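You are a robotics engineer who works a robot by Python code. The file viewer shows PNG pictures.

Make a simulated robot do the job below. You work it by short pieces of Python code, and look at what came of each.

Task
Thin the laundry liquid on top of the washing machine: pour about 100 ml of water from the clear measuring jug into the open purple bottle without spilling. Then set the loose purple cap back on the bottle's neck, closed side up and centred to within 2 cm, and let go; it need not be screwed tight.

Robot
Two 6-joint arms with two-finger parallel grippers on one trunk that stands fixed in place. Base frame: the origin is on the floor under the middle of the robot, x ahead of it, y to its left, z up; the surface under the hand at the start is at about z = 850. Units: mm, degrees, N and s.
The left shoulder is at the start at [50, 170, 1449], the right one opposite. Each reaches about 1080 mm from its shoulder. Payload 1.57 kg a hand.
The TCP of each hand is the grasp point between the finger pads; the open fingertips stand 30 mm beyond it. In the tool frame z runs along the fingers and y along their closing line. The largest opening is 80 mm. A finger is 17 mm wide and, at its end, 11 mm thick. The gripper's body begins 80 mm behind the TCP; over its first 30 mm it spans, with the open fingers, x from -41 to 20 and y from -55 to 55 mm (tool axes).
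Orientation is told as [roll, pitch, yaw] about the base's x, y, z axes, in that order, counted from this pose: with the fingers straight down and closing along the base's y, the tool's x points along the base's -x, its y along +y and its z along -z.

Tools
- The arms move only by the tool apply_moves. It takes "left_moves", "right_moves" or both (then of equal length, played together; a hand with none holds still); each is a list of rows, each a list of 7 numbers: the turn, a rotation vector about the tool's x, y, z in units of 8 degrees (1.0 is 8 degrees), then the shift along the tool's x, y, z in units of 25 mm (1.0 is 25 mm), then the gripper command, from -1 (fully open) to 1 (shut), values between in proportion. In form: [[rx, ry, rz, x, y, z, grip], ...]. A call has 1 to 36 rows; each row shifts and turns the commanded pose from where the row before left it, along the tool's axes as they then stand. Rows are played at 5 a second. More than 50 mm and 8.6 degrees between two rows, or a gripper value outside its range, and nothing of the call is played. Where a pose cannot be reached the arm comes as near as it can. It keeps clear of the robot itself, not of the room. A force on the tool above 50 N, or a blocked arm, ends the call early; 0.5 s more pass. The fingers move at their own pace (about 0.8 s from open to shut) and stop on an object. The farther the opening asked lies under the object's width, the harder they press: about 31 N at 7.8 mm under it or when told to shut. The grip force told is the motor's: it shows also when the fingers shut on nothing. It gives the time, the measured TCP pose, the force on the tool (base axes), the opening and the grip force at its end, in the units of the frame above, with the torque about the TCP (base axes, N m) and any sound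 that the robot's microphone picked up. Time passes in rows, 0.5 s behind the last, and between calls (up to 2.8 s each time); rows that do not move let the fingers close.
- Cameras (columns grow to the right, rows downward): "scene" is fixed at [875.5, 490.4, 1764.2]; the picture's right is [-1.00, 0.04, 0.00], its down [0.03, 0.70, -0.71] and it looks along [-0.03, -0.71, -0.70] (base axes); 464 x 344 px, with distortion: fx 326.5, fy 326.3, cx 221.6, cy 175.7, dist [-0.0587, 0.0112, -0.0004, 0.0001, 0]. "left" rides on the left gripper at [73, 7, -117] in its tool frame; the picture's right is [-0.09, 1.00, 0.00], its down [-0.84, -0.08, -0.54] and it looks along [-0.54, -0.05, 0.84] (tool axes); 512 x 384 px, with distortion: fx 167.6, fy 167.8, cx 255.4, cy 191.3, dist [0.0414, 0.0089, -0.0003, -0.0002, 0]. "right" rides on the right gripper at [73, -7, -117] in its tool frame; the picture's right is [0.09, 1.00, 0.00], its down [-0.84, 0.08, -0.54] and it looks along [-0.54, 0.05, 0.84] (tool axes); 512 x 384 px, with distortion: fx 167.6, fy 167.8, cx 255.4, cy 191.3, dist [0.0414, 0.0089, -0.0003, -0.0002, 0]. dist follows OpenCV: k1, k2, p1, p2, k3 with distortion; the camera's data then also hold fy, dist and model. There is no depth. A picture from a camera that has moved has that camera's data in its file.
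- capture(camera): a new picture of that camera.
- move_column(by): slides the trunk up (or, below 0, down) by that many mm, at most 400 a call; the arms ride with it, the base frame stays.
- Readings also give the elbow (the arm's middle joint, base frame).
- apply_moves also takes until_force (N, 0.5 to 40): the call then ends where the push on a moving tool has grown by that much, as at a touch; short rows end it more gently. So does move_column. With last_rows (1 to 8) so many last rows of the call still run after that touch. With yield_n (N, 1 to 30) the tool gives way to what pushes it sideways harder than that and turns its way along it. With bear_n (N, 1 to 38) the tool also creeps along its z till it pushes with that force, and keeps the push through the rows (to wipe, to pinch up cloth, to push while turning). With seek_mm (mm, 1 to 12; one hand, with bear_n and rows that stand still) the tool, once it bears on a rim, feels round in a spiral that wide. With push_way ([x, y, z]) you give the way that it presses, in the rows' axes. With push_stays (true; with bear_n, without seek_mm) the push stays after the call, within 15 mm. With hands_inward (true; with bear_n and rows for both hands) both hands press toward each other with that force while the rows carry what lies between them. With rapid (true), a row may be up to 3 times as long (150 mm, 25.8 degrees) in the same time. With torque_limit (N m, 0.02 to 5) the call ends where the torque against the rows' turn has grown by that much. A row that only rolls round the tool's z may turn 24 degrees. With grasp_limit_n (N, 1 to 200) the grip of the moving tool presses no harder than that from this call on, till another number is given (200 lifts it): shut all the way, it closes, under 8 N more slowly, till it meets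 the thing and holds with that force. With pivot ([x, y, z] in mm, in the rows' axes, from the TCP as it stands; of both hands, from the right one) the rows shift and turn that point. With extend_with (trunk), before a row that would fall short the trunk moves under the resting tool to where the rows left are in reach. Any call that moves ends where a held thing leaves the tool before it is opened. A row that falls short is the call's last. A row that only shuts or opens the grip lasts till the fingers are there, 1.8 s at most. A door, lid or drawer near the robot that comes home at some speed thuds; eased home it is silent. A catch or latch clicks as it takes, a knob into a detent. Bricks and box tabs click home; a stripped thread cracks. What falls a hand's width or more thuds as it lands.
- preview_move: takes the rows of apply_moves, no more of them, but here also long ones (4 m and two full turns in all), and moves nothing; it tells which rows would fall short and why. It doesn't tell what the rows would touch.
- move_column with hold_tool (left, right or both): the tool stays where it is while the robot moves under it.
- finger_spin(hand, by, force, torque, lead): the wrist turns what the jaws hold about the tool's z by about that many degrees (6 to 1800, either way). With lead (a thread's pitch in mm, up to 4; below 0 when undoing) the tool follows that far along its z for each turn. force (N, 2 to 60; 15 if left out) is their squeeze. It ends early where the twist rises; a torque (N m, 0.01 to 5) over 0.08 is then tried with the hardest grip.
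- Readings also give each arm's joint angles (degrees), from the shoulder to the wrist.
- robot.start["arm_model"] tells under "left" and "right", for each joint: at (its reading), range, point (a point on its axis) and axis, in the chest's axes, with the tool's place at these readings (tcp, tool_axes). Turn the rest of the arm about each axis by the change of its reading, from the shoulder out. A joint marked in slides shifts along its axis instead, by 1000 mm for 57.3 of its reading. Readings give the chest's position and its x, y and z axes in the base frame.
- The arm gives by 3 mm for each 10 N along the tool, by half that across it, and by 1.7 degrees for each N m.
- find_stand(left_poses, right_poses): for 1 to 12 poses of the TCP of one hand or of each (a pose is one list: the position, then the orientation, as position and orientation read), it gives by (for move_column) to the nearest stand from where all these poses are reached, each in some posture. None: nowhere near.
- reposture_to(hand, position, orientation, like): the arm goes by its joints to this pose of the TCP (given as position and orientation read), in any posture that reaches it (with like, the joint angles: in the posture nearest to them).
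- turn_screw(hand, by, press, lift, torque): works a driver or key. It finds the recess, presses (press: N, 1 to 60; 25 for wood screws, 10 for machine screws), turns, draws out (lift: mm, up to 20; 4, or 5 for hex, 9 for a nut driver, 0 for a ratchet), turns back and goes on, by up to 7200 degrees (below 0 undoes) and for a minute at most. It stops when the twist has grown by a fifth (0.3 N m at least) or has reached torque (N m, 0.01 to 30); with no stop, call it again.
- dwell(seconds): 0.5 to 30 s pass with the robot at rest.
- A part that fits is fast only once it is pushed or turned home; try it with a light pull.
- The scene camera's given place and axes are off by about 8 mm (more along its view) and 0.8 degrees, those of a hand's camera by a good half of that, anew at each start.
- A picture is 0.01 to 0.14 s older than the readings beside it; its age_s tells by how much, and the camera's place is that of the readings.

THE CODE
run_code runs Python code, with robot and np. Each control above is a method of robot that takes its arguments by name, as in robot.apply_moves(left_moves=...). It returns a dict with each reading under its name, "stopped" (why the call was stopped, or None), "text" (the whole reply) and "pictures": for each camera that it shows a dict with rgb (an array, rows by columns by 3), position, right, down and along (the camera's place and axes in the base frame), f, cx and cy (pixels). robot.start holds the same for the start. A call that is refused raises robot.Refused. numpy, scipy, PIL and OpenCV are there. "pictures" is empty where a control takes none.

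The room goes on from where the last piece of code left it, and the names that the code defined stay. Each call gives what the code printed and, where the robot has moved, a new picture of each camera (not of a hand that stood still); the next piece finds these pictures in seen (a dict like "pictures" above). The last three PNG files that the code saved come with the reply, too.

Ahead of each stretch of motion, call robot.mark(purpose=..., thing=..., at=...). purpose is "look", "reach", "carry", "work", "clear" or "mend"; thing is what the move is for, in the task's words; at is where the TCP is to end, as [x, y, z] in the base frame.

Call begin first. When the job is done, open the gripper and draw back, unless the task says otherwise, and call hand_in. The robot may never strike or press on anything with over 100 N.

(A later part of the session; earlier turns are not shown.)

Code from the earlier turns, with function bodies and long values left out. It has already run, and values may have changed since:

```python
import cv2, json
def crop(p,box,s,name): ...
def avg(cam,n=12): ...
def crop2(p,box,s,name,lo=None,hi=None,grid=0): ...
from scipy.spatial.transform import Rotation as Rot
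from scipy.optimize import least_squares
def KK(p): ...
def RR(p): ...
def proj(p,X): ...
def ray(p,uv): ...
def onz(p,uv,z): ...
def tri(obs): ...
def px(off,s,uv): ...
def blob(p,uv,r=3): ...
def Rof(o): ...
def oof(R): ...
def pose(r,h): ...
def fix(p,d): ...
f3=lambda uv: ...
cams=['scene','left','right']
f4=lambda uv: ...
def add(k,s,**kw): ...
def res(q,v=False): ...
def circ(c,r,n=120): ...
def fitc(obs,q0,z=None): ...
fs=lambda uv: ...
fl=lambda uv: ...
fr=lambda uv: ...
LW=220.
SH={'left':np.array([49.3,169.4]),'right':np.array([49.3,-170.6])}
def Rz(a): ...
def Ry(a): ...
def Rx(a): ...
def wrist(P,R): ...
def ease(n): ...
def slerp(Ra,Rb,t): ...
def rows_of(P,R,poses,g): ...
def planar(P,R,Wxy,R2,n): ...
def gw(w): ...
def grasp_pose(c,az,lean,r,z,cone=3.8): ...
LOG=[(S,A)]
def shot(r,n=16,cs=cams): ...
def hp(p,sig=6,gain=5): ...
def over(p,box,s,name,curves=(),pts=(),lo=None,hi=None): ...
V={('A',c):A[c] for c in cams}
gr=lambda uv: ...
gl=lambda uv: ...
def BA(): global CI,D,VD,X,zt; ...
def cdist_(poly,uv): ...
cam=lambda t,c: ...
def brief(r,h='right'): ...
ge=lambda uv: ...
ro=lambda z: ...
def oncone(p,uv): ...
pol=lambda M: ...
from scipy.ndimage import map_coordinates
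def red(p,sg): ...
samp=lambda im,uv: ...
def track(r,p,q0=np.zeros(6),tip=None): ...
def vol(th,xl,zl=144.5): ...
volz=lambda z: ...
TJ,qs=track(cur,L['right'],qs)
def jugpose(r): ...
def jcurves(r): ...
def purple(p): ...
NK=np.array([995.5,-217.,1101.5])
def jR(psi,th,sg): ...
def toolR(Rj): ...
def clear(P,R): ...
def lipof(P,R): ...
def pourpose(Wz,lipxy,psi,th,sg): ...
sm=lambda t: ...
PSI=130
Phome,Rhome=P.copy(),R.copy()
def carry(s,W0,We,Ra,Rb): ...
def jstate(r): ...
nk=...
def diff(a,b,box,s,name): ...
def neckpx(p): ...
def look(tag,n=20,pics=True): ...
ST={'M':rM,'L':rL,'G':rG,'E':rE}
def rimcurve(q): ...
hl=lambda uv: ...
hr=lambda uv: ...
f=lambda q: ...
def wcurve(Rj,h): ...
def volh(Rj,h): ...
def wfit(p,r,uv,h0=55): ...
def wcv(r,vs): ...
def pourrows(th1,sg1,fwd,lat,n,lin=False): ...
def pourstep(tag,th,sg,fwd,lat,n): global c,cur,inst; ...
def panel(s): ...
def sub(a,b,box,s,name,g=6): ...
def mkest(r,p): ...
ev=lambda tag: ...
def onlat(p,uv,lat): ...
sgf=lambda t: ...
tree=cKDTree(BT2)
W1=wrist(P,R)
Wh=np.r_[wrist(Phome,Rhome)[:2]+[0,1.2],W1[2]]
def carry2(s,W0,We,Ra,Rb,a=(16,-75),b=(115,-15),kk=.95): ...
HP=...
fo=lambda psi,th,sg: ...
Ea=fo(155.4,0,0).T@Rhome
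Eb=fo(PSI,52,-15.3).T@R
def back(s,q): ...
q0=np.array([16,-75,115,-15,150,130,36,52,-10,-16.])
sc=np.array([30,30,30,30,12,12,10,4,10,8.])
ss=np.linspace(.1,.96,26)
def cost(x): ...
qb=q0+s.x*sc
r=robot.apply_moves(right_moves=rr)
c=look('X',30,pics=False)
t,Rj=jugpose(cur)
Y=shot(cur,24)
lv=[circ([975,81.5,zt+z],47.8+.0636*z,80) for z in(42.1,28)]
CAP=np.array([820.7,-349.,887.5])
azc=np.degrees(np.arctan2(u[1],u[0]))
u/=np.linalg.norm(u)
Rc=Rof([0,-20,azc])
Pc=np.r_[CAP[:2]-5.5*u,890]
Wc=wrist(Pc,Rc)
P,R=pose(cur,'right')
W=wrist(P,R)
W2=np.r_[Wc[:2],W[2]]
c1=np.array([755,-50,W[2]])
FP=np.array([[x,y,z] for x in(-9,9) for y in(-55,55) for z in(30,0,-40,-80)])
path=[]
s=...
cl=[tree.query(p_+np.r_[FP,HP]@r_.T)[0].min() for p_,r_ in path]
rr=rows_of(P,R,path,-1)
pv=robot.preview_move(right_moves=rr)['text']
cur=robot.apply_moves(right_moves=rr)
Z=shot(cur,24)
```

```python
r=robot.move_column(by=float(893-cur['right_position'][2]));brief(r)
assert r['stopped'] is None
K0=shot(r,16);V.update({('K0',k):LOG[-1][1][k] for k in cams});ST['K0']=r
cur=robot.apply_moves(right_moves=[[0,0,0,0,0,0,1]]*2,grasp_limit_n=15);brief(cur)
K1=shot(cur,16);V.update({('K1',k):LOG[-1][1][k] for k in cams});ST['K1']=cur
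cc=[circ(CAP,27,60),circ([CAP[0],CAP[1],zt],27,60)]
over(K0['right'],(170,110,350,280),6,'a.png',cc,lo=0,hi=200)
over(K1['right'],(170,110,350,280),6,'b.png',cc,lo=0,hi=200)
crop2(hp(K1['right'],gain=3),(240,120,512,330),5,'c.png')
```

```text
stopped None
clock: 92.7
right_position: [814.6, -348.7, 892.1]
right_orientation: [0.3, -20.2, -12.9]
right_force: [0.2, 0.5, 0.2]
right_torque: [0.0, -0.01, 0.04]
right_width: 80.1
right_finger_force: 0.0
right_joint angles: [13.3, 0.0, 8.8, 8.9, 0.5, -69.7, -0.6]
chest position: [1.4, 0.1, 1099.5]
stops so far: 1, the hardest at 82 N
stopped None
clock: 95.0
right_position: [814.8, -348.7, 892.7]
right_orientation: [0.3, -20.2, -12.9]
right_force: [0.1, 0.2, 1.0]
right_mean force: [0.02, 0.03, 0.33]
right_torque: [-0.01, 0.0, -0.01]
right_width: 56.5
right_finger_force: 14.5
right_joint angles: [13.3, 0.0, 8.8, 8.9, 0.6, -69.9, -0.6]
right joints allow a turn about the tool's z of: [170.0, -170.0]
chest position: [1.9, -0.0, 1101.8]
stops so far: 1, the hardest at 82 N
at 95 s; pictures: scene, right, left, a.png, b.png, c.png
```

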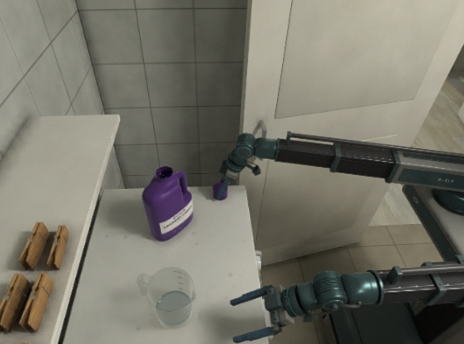

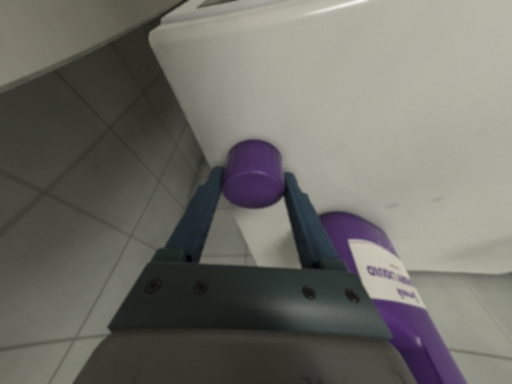

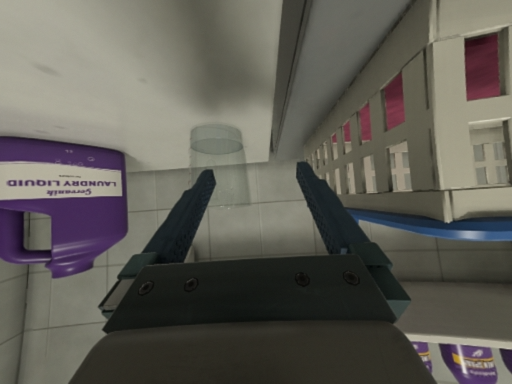

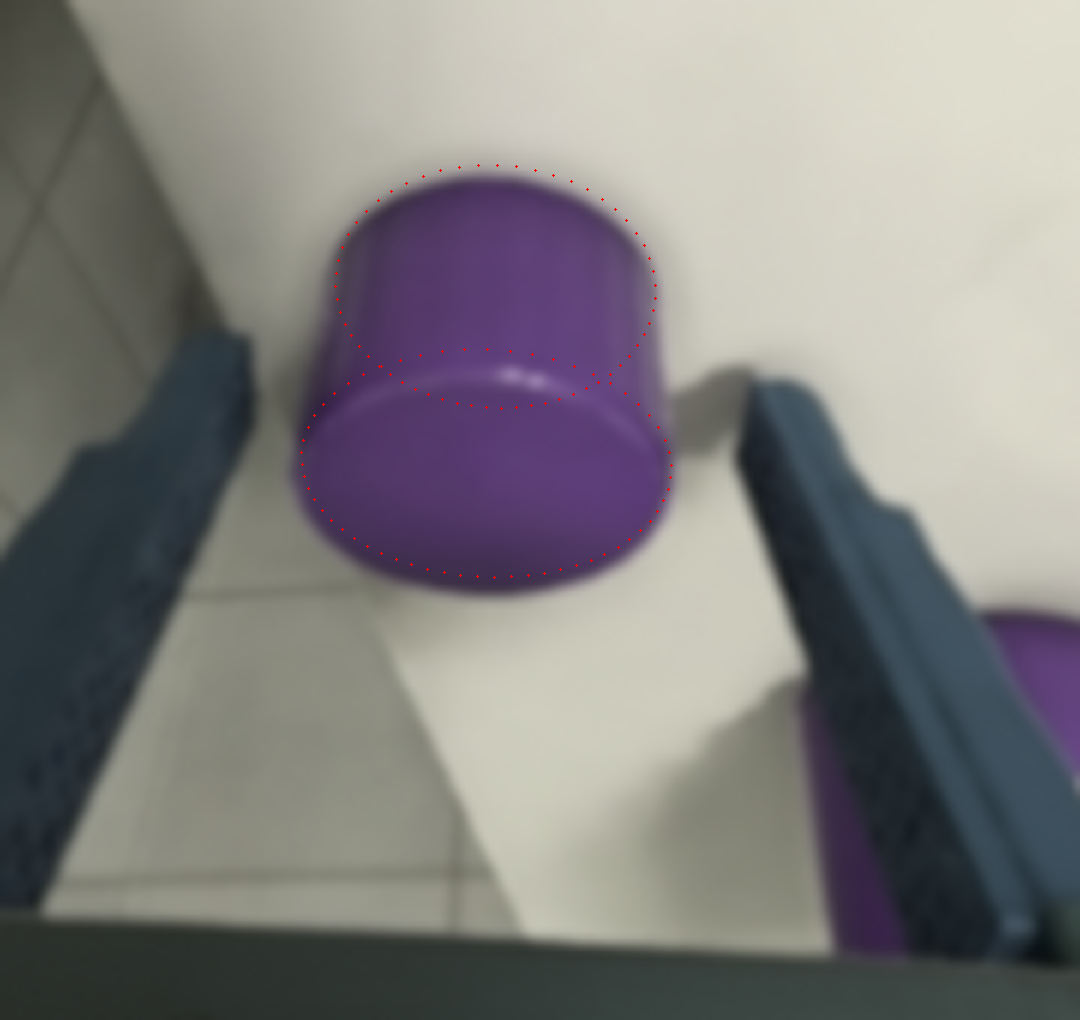

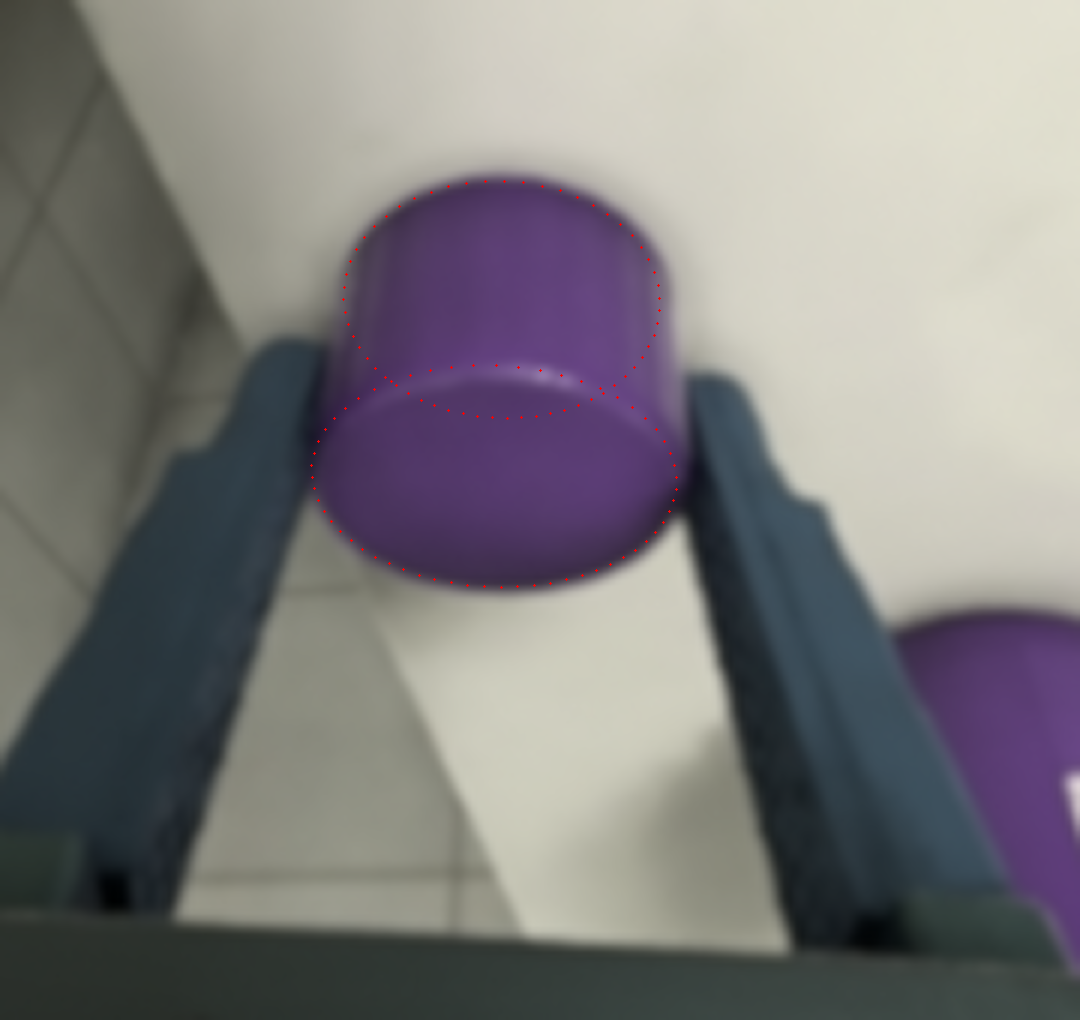

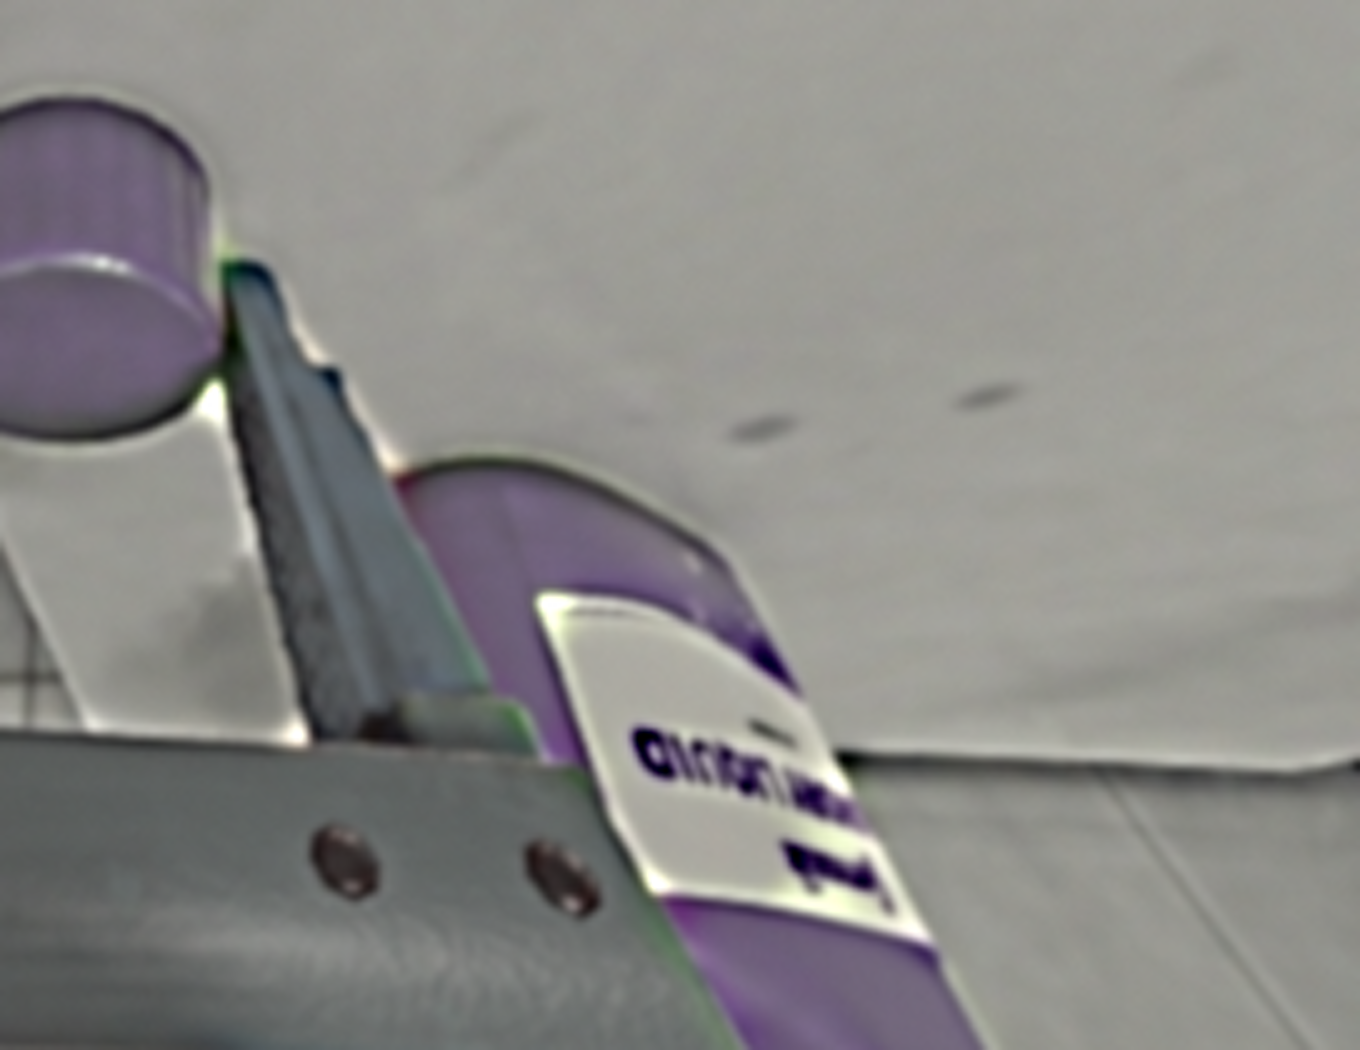

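```python
P,R=pose(cur,'right');CB=R.T@(np.array([820.7,-349.,zt])-P);CB[1]=0;CU=R.T@[0,0,1];print(CB,CU)
u=NK[:2]-SH['right'];azn=np.degrees(np.arctan2(u[1],u[0]));Rn=Rz(azn-oof(R)[2])@R
Pn=np.r_[NK[:2],1101]-Rn@CB
robot.mark(purpose='carry',thing='loose purple cap',at=[float(x) for x in Pn])
cur=robot.move_column(by=308);brief(cur);assert cur['stopped'] is None and cur['right_width']>50
K2=shot(cur,16);V.update({('K2',k):LOG[-1][1][k] for k in cams});ST['K2']=cur
P,R=pose(cur,'right');rr=rows_of(P,R,planar(P,R,wrist(Pn,Rn),Rn,12),1);pv=robot.preview_move(right_moves=rr)['text'];assert pv.startswith('every'),pv
cur=robot.apply_moves(right_moves=rr);brief(cur)
K3=shot(cur,24);V.update({('K3',k):LOG[-1][1][k] for k in cams});ST['K3']=cur
def capc(r):
    P,R=pose(r,'right');b=P+R@CB;print('cap bottom',b,'up',R@CU);return [circ(b,28,40),circ(b+38*R@CU,28,40)]
cc=capc(cur)
over(K3['right'],(180,50,330,220),7,'a.png',cc+nk,lo=0,hi=170)
over(K3['left'],(20,100,130,190),10,'b.png',cc+nk,lo=0,hi=170)
over(K3['scene'],(130,110,200,190),12,'c.png',cc+nk,lo=0,hi=170)
```

```text
[ 9.51  0.   42.7 ] [-0.35  0.   -0.94]
stopped None
clock: 99.1
right_position: [816.2, -348.2, 1201.1]
right_orientation: [0.5, -20.1, -12.9]
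right_force: [-0.9, -0.5, 0.3]
right_torque: [0.03, -0.01, 0.01]
right_width: 56.5
right_finger_force: 14.9
right_joint angles: [13.3, 0.0, 8.8, 8.9, 0.6, -69.9, -0.6]
chest position: [1.8, 0.3, 1409.8]
stops so far: 1, the hardest at 82 N
stopped None
clock: 101.9
right_position: [988.1, -218.1, 1201.2]
right_orientation: [-0.3, -20.0, -2.8]
right_force: [0.1, -0.5, 0.3]
right_torque: [-0.04, 0.01, -0.01]
right_width: 56.5
right_finger_force: 14.7
right_joint angles: [2.8, 0.0, 13.2, 13.3, -0.3, -69.8, 0.1]
right joints allow a turn about the tool's z of: [170.0, -170.0]
chest position: [2.2, 0.6, 1409.3]
stops so far: 1, the hardest at 82 N
cap bottom [ 993.75 -218.6  1157.82] up [0.   0.01 1.  ]
at 102 s; pictures: scene, right, left, a.png, b.png, c.png
```

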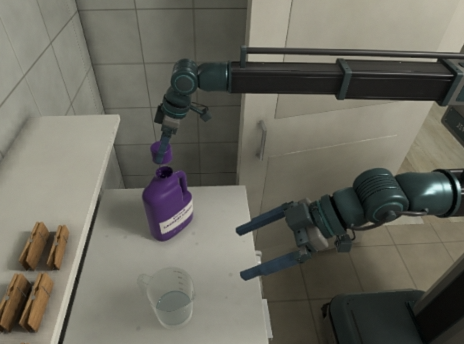

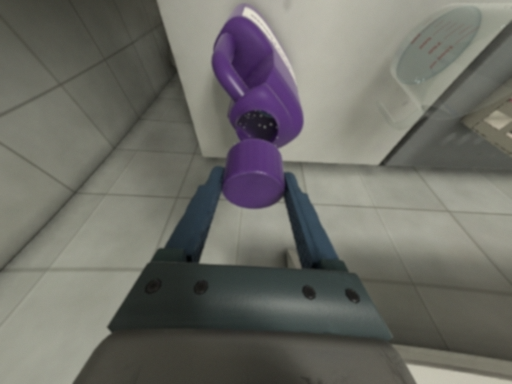

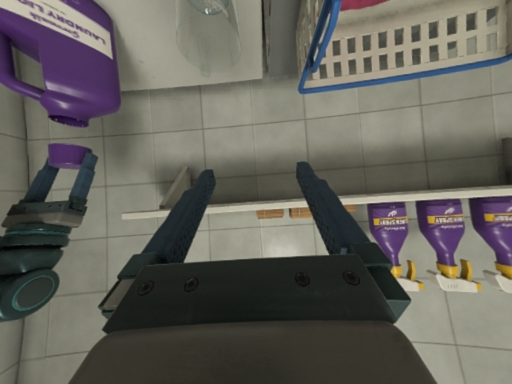

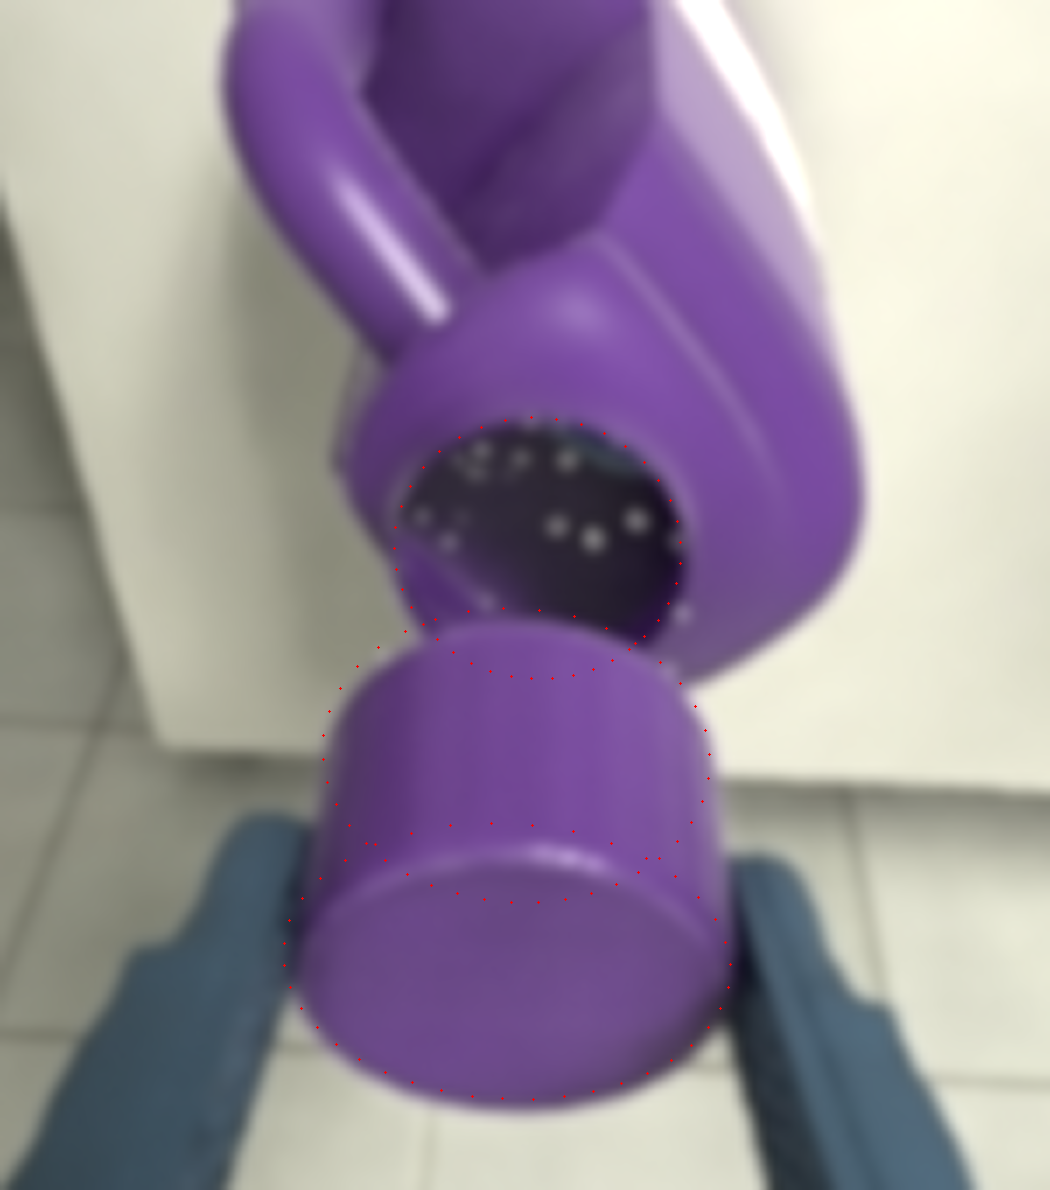

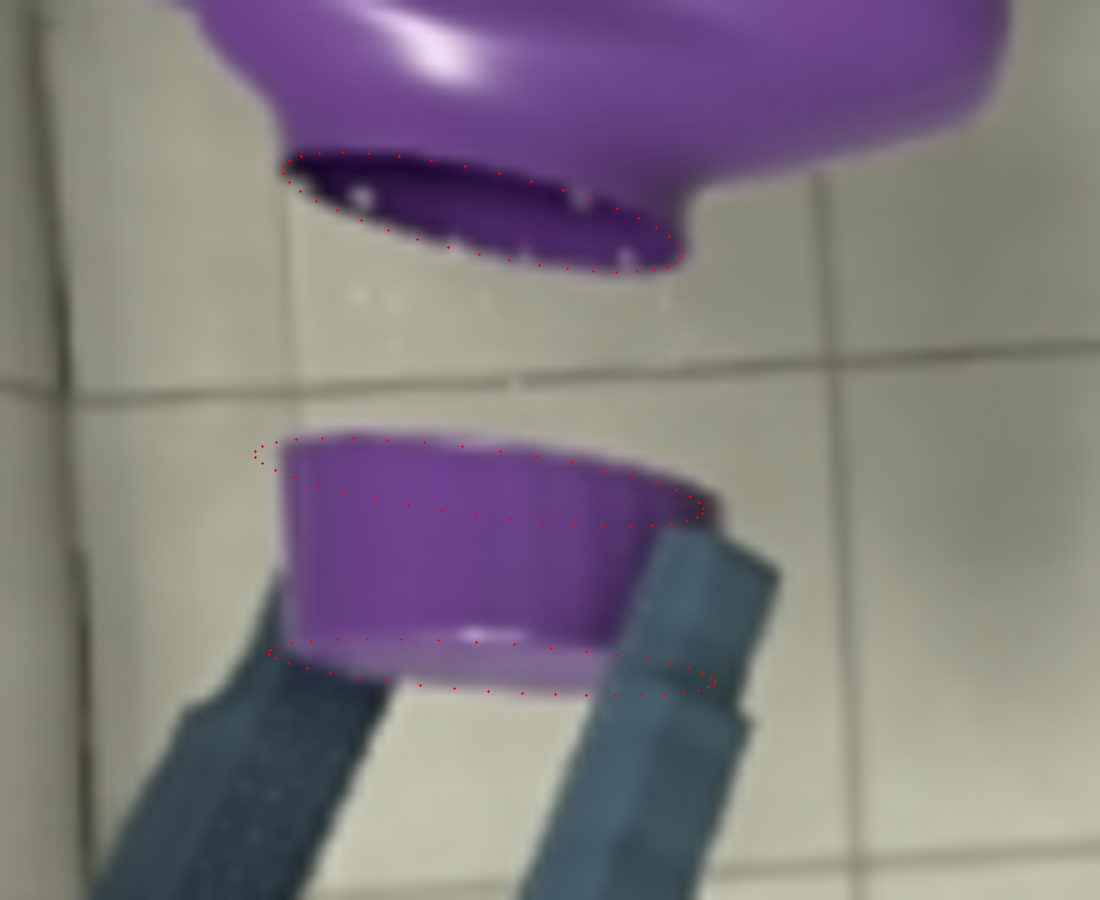

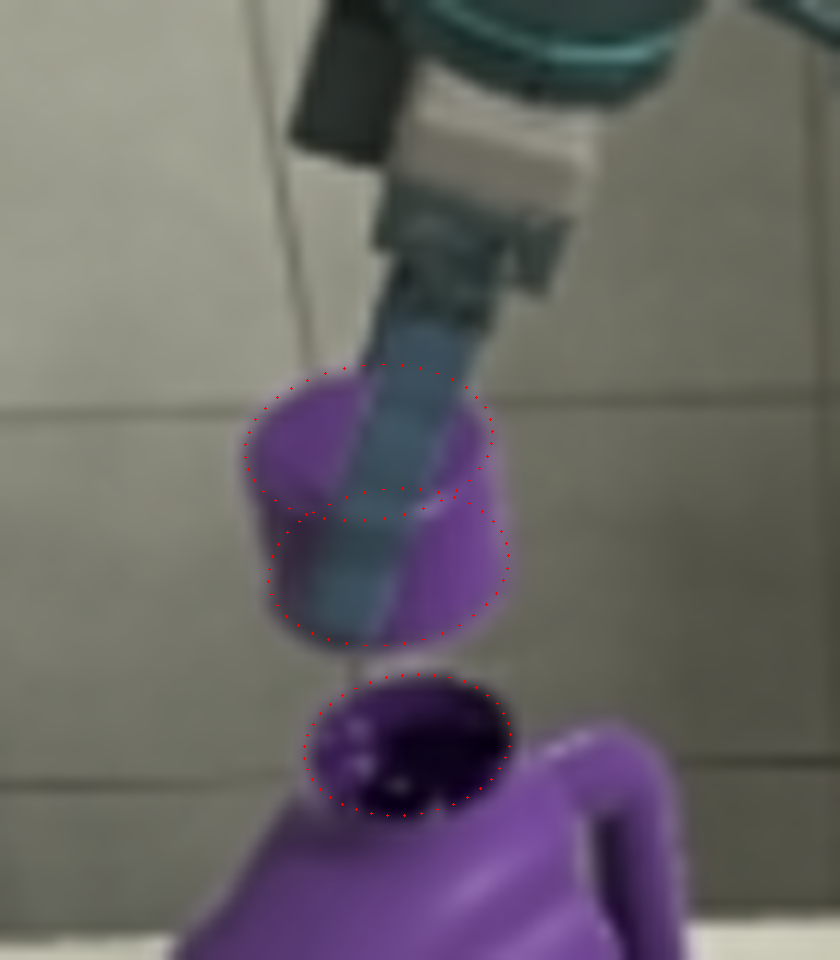

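```python
cur=robot.move_column(by=-26,until_force=2.5);brief(cur)
def capview(tag):
    K=shot(cur,20);V.update({(tag,k):LOG[-1][1][k] for k in cams});ST[tag]=cur;cc=capc(cur)
    over(K['right'],(180,50,330,220),7,'a.png',nk,lo=0,hi=170)
    u,v=proj(K['left'],NK)[0].astype(int)
    over(K['left'],(u-50,v-30,u+50,v+55),10,'b.png',cc+nk,lo=0,hi=170)
    over(K['scene'],(130,120,200,200),12,'c.png',nk,lo=0,hi=170);return K
K=capview('K4')
```

```text
stopped the force on the tool changed by as much as was asked; the commanded pose is now the measured one
clock: 104.3
right_position: [988.7, -218.7, 1176.0]
right_orientation: [0.0, -20.0, -2.9]
right_force: [-0.4, -0.1, 5.0]
right_torque: [0.06, 0.03, 0.03]
right_width: 56.5
right_finger_force: 15.2
right_joint angles: [2.9, 0.0, 13.2, 13.3, -0.2, -69.9, 0.1]
chest position: [2.3, 0.2, 1383.2]
stops so far: 1, the hardest at 82 N
stopped: the force on the tool changed by as much as was asked; the commanded pose is now the measured one
cap bottom [ 994.36 -218.99 1132.62] up [0. 0. 1.]
at 104 s; pictures: scene, right, left, a.png, b.png, c.png
```

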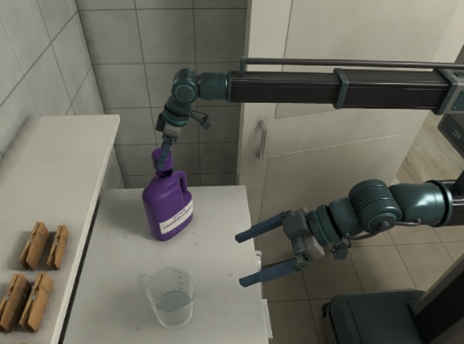

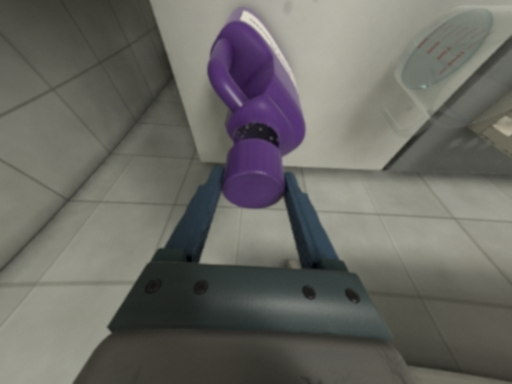

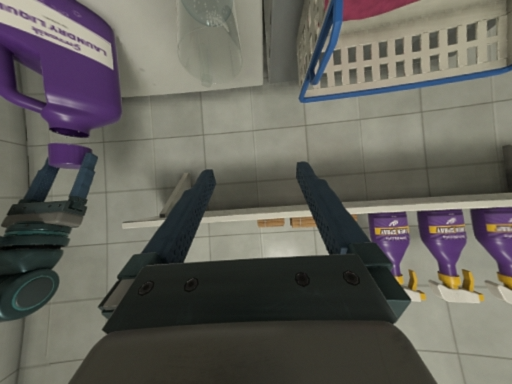

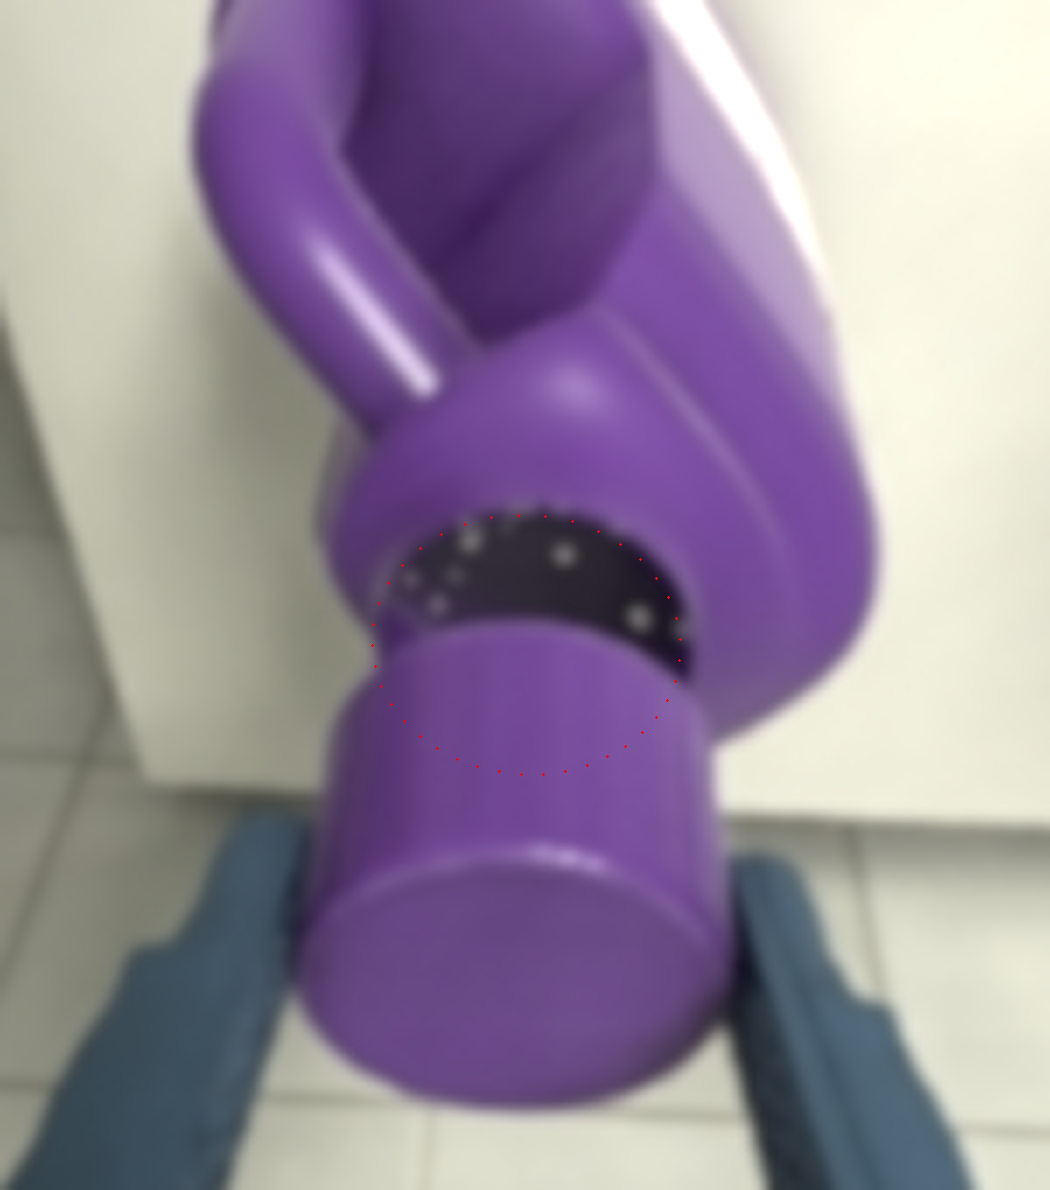

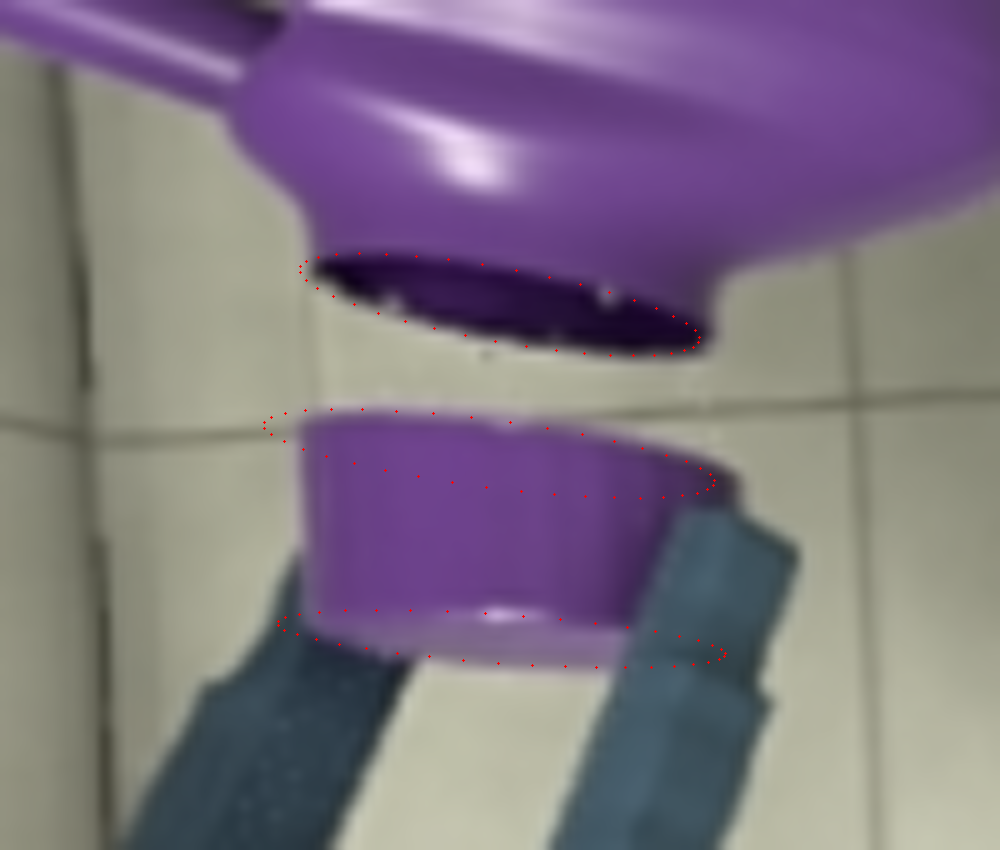

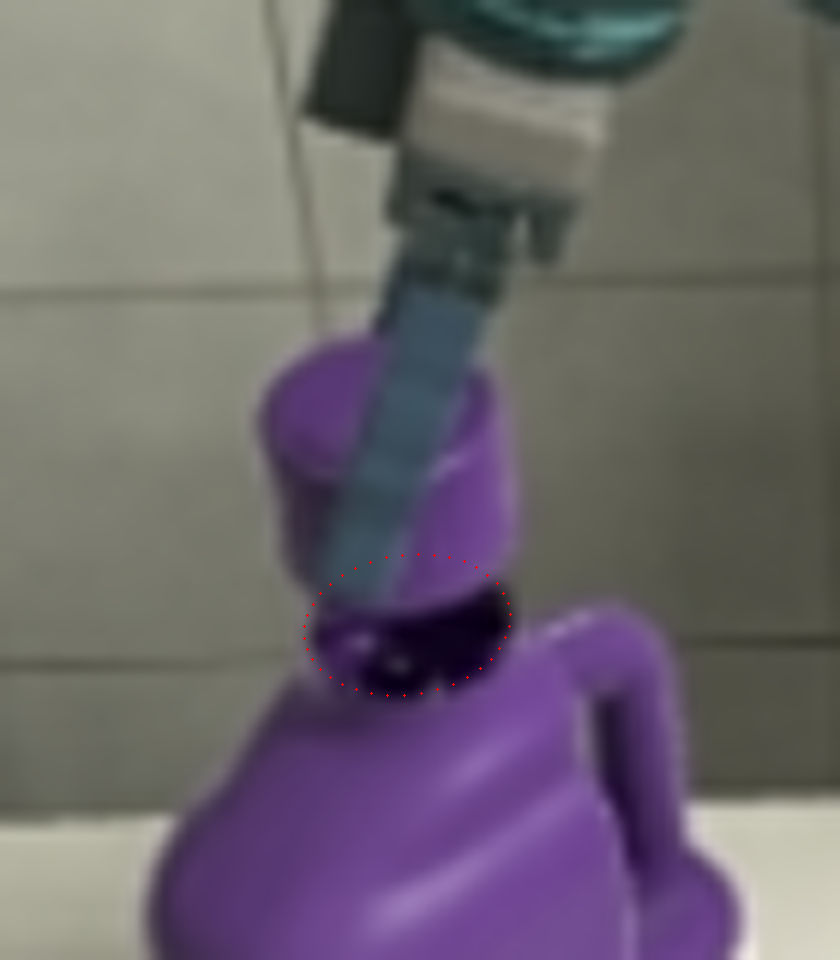

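```python
def edgefit(p,poly,mode,keep,wid=3.0):
    # refine points along normals of the projected outline
    a=np.asarray(p['rgb']).astype(float);im=a[...,1] if mode=='g' else a[...,2]
    t=np.gradient(poly,axis=0);n=np.c_[t[:,1],-t[:,0]];n/=np.linalg.norm(n,axis=1)[:,None];n*=np.sign(((poly-poly.mean(0))*n).sum(1))[:,None]
    s=np.arange(-wid,wid+.01,.25);o=[]
    for q,m in zip(poly,n):
        if not keep(q):continue
        pr=map_coordinates(im,[q[1]+s*m[1],q[0]+s*m[0]],order=3);g=np.gradient(pr);i=g.argmax()
        if 0<i<len(s)-1 and g[i]>1:o.append(q+s[i]*m)
    return np.array(o)
def hull(p,b,r,h):
    uv=proj(p,np.r_[circ(b,r,90),circ(b+[0,0,h-2],r,90),circ(b+[0,0,h],r-2,90)]);i=cv2.convexHull(uv.astype(np.float32),returnPoints=False).ravel();return uv[np.r_[i,i[0]]]
def dens(poly,n=80):
    d=np.r_[0,np.cumsum(np.linalg.norm(np.diff(poly,axis=0),axis=1))];s=np.linspace(0,d[-1],n);return np.c_[np.interp(s,d,poly[:,0]),np.interp(s,d,poly[:,1])]
for tag in('K3','K4'):
    P,R=pose(ST[tag],'right');b=P+R@CB;p=cam(tag,'right')
    hc=hull(p,b+[.7,.5,0],27.6,39);ec=edgefit(p,dens(hc),'g',lambda q:(148<q[1]<163) or q[1]>197)
    inside=lambda q:cv2.pointPolygonTest(hc.astype(np.float32),(float(q[0]),float(q[1])),True)>-3
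    en=edgefit(p,dens(proj(p,circ(NK,25))),'b',lambda q:not inside(q))
    for rc in(27.3,27.8):
        s=least_squares(lambda q:cdist_(hull(p,np.r_[q[:2],b[2]],rc,q[2]),ec),[b[0],b[1],39],loss='soft_l1',f_scale=.3);print(tag,'cap',rc,s.x,round(s.fun.std(),2),len(ec))
    s=least_squares(lambda q:cdist_(proj(p,circ([q[0],q[1],NK[2]],q[2])),en),[NK[0],NK[1],25],loss='soft_l1',f_scale=.3);print(tag,'neck',s.x,round(s.fun.std(),2),len(en))
    p=cam(tag,'scene');hc=hull(p,b,27.6,39);vc=hc[:,1].mean();ec=edgefit(p,dens(hc),'g',lambda q:abs(q[0]-hc[:,0].mean())>8 and abs(q[1]-vc)<7,2)
    s=least_squares(lambda q:cdist_(hull(p,np.r_[q[0],b[1],b[2]],q[1],39),ec),[b[0],27.6],loss='soft_l1',f_scale=.3);print(tag,'scene cap x,r',s.x,len(ec))
p=cam('K2','scene');en=edgefit(p,dens(proj(p,circ(NK,25))),'b',lambda q:True,2)
s=least_squares(lambda q:cdist_(proj(p,circ([q[0],q[1],NK[2]],q[2])),en),[NK[0],NK[1],25],loss='soft_l1',f_scale=.3);print('scene neck',s.x,len(en))
```

```text
K3 cap 27.3 [ 994.02 -217.84   41.75] 0.28 33
K3 cap 27.8 [ 995.37 -217.81   40.59] 0.22 33
K3 neck [ 996.82 -216.75   25.72] 0.5 54
K3 scene cap x,r [995.17  26.5 ] 31
K4 cap 27.3 [ 993.18 -217.12   41.36] 0.58 32
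K4 cap 27.8 [ 994.59 -217.12   40.17] 0.55 32
K4 neck [ 995.63 -216.15   25.94] 0.6 40
K4 scene cap x,r [995.59  26.39] 33
scene neck [ 994.2  -216.31   24.98] 80
at 104 s; pictures: none, as the robot has not moved
```

```python
robot.mark(purpose='clear',thing='loose purple cap',at=[989,-219,1176])
cur=robot.apply_moves(right_moves=[[0,0,0,0,0,0,gw(72)]]);brief(cur)
K=capview('K5')
```

```text
stopped None
clock: 105.5
right_position: [988.9, -218.3, 1177.0]
right_orientation: [-0.1, -19.9, -2.9]
right_force: [-0.1, -0.2, 0.2]
right_mean force: [0.27, -0.18, 2.23]
right_torque: [0.03, 0.01, 0.0]
right_width: 72.4
right_finger_force: 0.1
right_joint angles: [2.9, 0.0, 13.2, 13.3, -0.1, -70.0, 0.1]
right joints allow a turn about the tool's z of: [170.0, -170.0]
chest position: [2.7, 0.1, 1383.1]
stops so far: 1, the hardest at 82 N
cap bottom [ 994.48 -218.66 1133.61] up [0.01 0.01 1.  ]
at 106 s; pictures: scene, right, a.png, b.png, c.png
```

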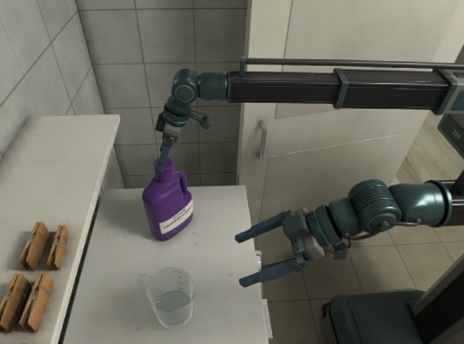

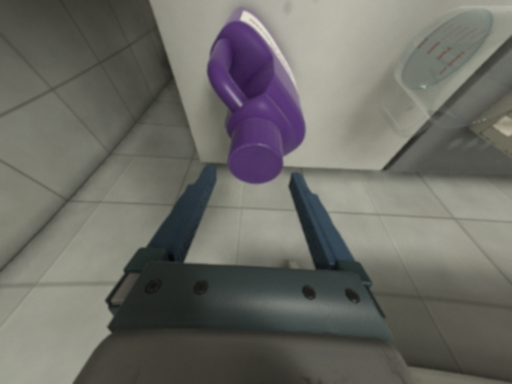

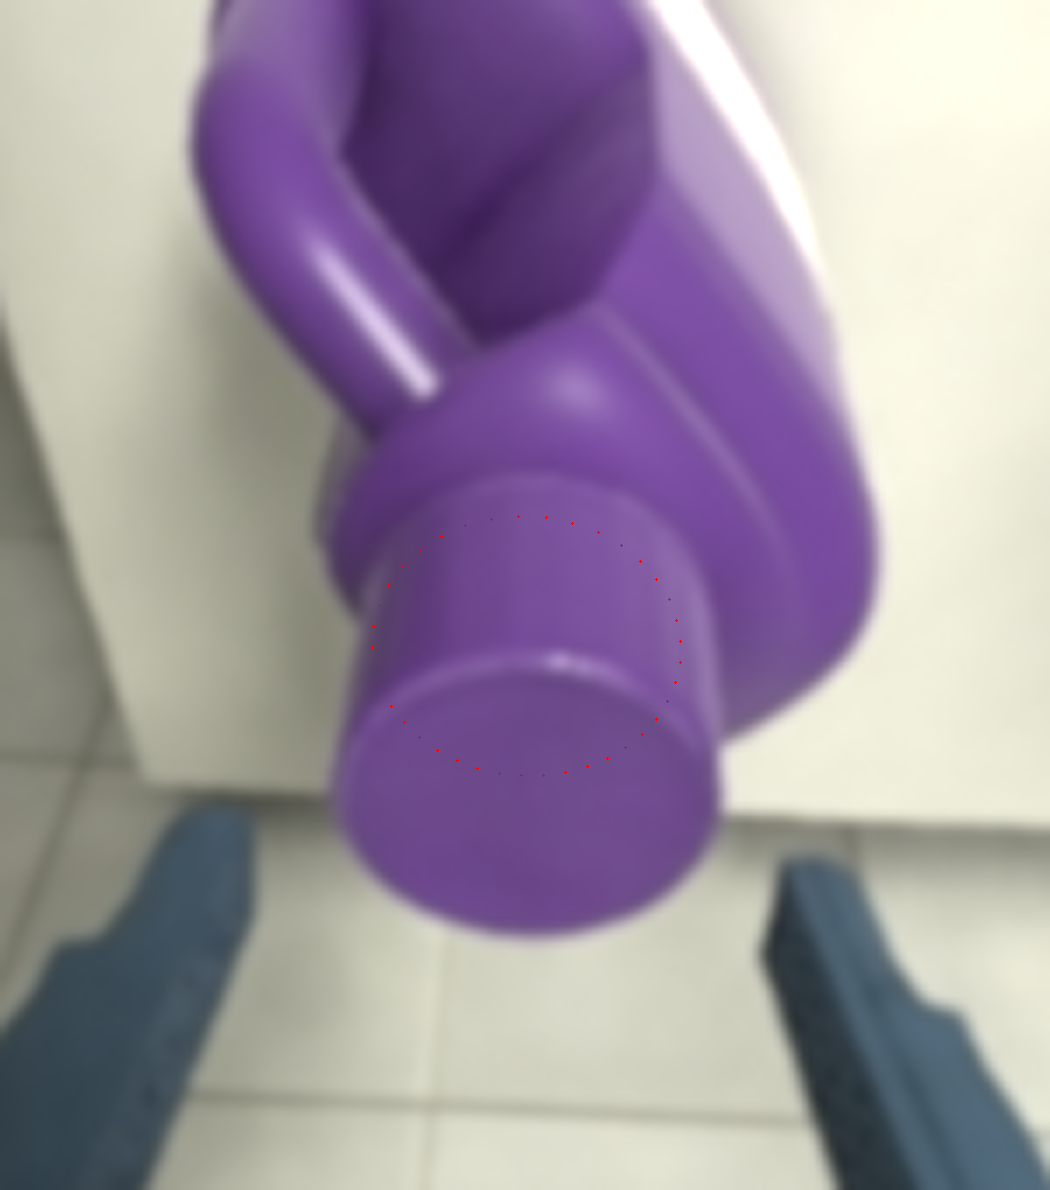

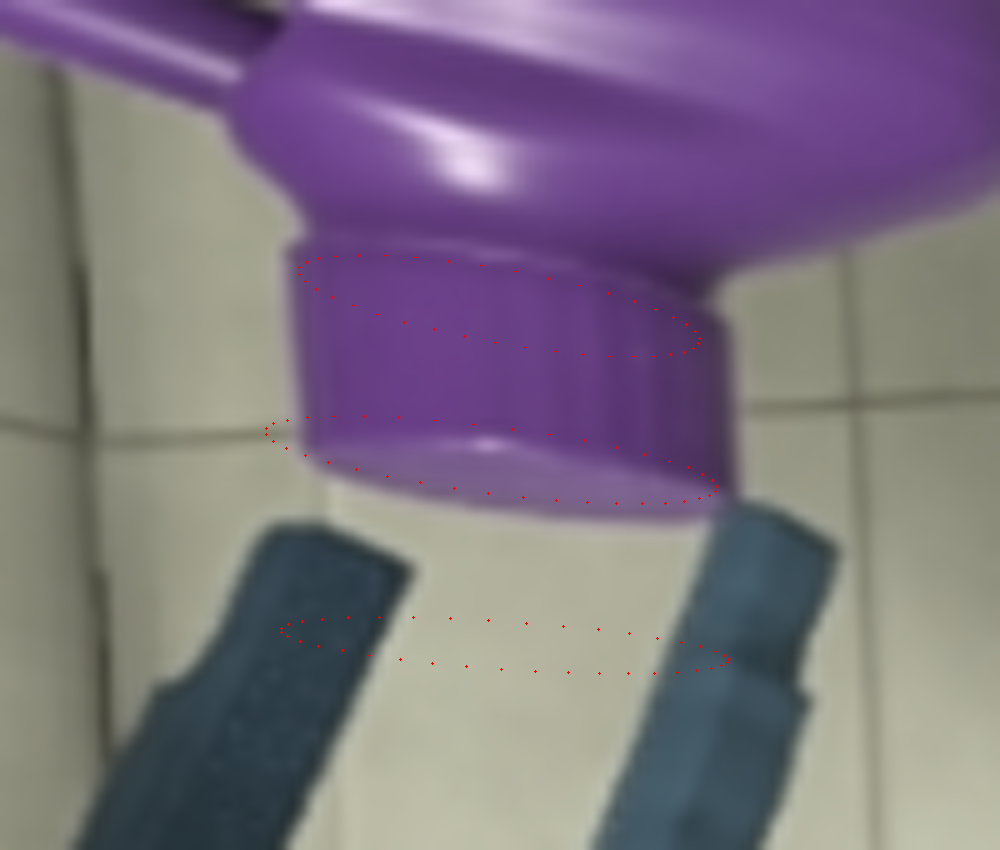

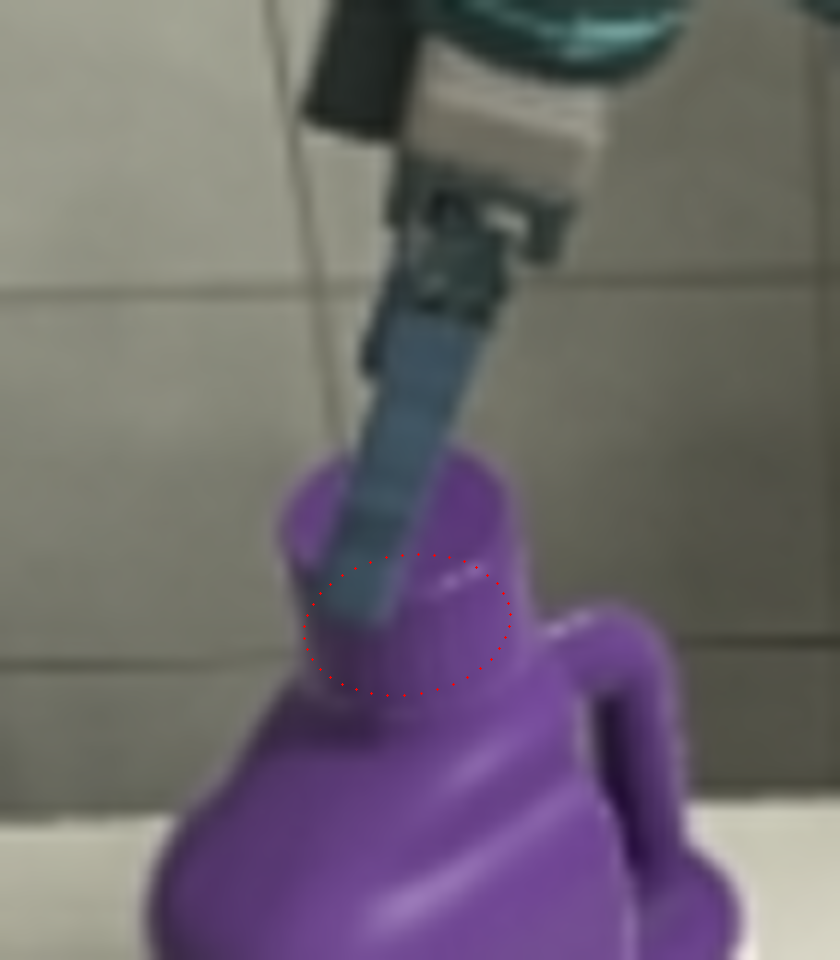

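```python
P,R=pose(cur,'right');W=wrist(P,R);u=W[:2]-SH['right'];u/=np.linalg.norm(u);o=planar(P,R,W[:2]-150*u,R,7)
robot.mark(purpose='clear',thing='loose purple cap',at=[float(x) for x in o[-1][0]])
cur=robot.apply_moves(right_moves=rows_of(P,R,o,-1));brief(cur)
K=shot(cur,30);V.update({('K6',k):LOG[-1][1][k] for k in cams})
crop2(K['scene'],(70,140,280,344),5,'a.png',0,190)
crop2(hp(K['right'],gain=3),(160,0,440,200),5,'b.png')
crop2(hp(cam('K3','right'),gain=4),(150,0,330,170),6,'c.png')
w=fitc([(cam('Y','right'),px((230,50),7,[(660,236),(780,260),(900,365),(915,430),(880,545),(760,680),(620,745),(500,758),(360,720),(280,640),(258,550)])),(cam('Y','left'),px((165,70),10,[(450,321),(320,336),(232,400),(290,475),(420,525),(570,542),(700,520),(760,465),(680,380),(570,337)]))],[970,93,877,49])
print(w[0],'poured',volz(42.1)-volz(w[0][2]-zt))
```

```text
stopped None
clock: 107.4
right_position: [838.6, -209.3, 1177.4]
right_orientation: [-0.1, -19.9, -2.9]
right_force: [-0.6, -0.4, -0.8]
right_torque: [0.03, -0.01, -0.02]
right_width: 80.0
right_finger_force: 0.0
right_joint angles: [2.9, 0.0, 8.9, 9.0, -0.1, -70.0, 0.1]
right joints allow a turn about the tool's z of: [170.0, -170.0]
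chest position: [2.0, 0.2, 1384.5]
stops so far: 1, the hardest at 82 N
[969.68  95.18 879.25  46.01] poured 96.08020749734752
at 107 s; pictures: scene, right, a.png, b.png, c.png
```

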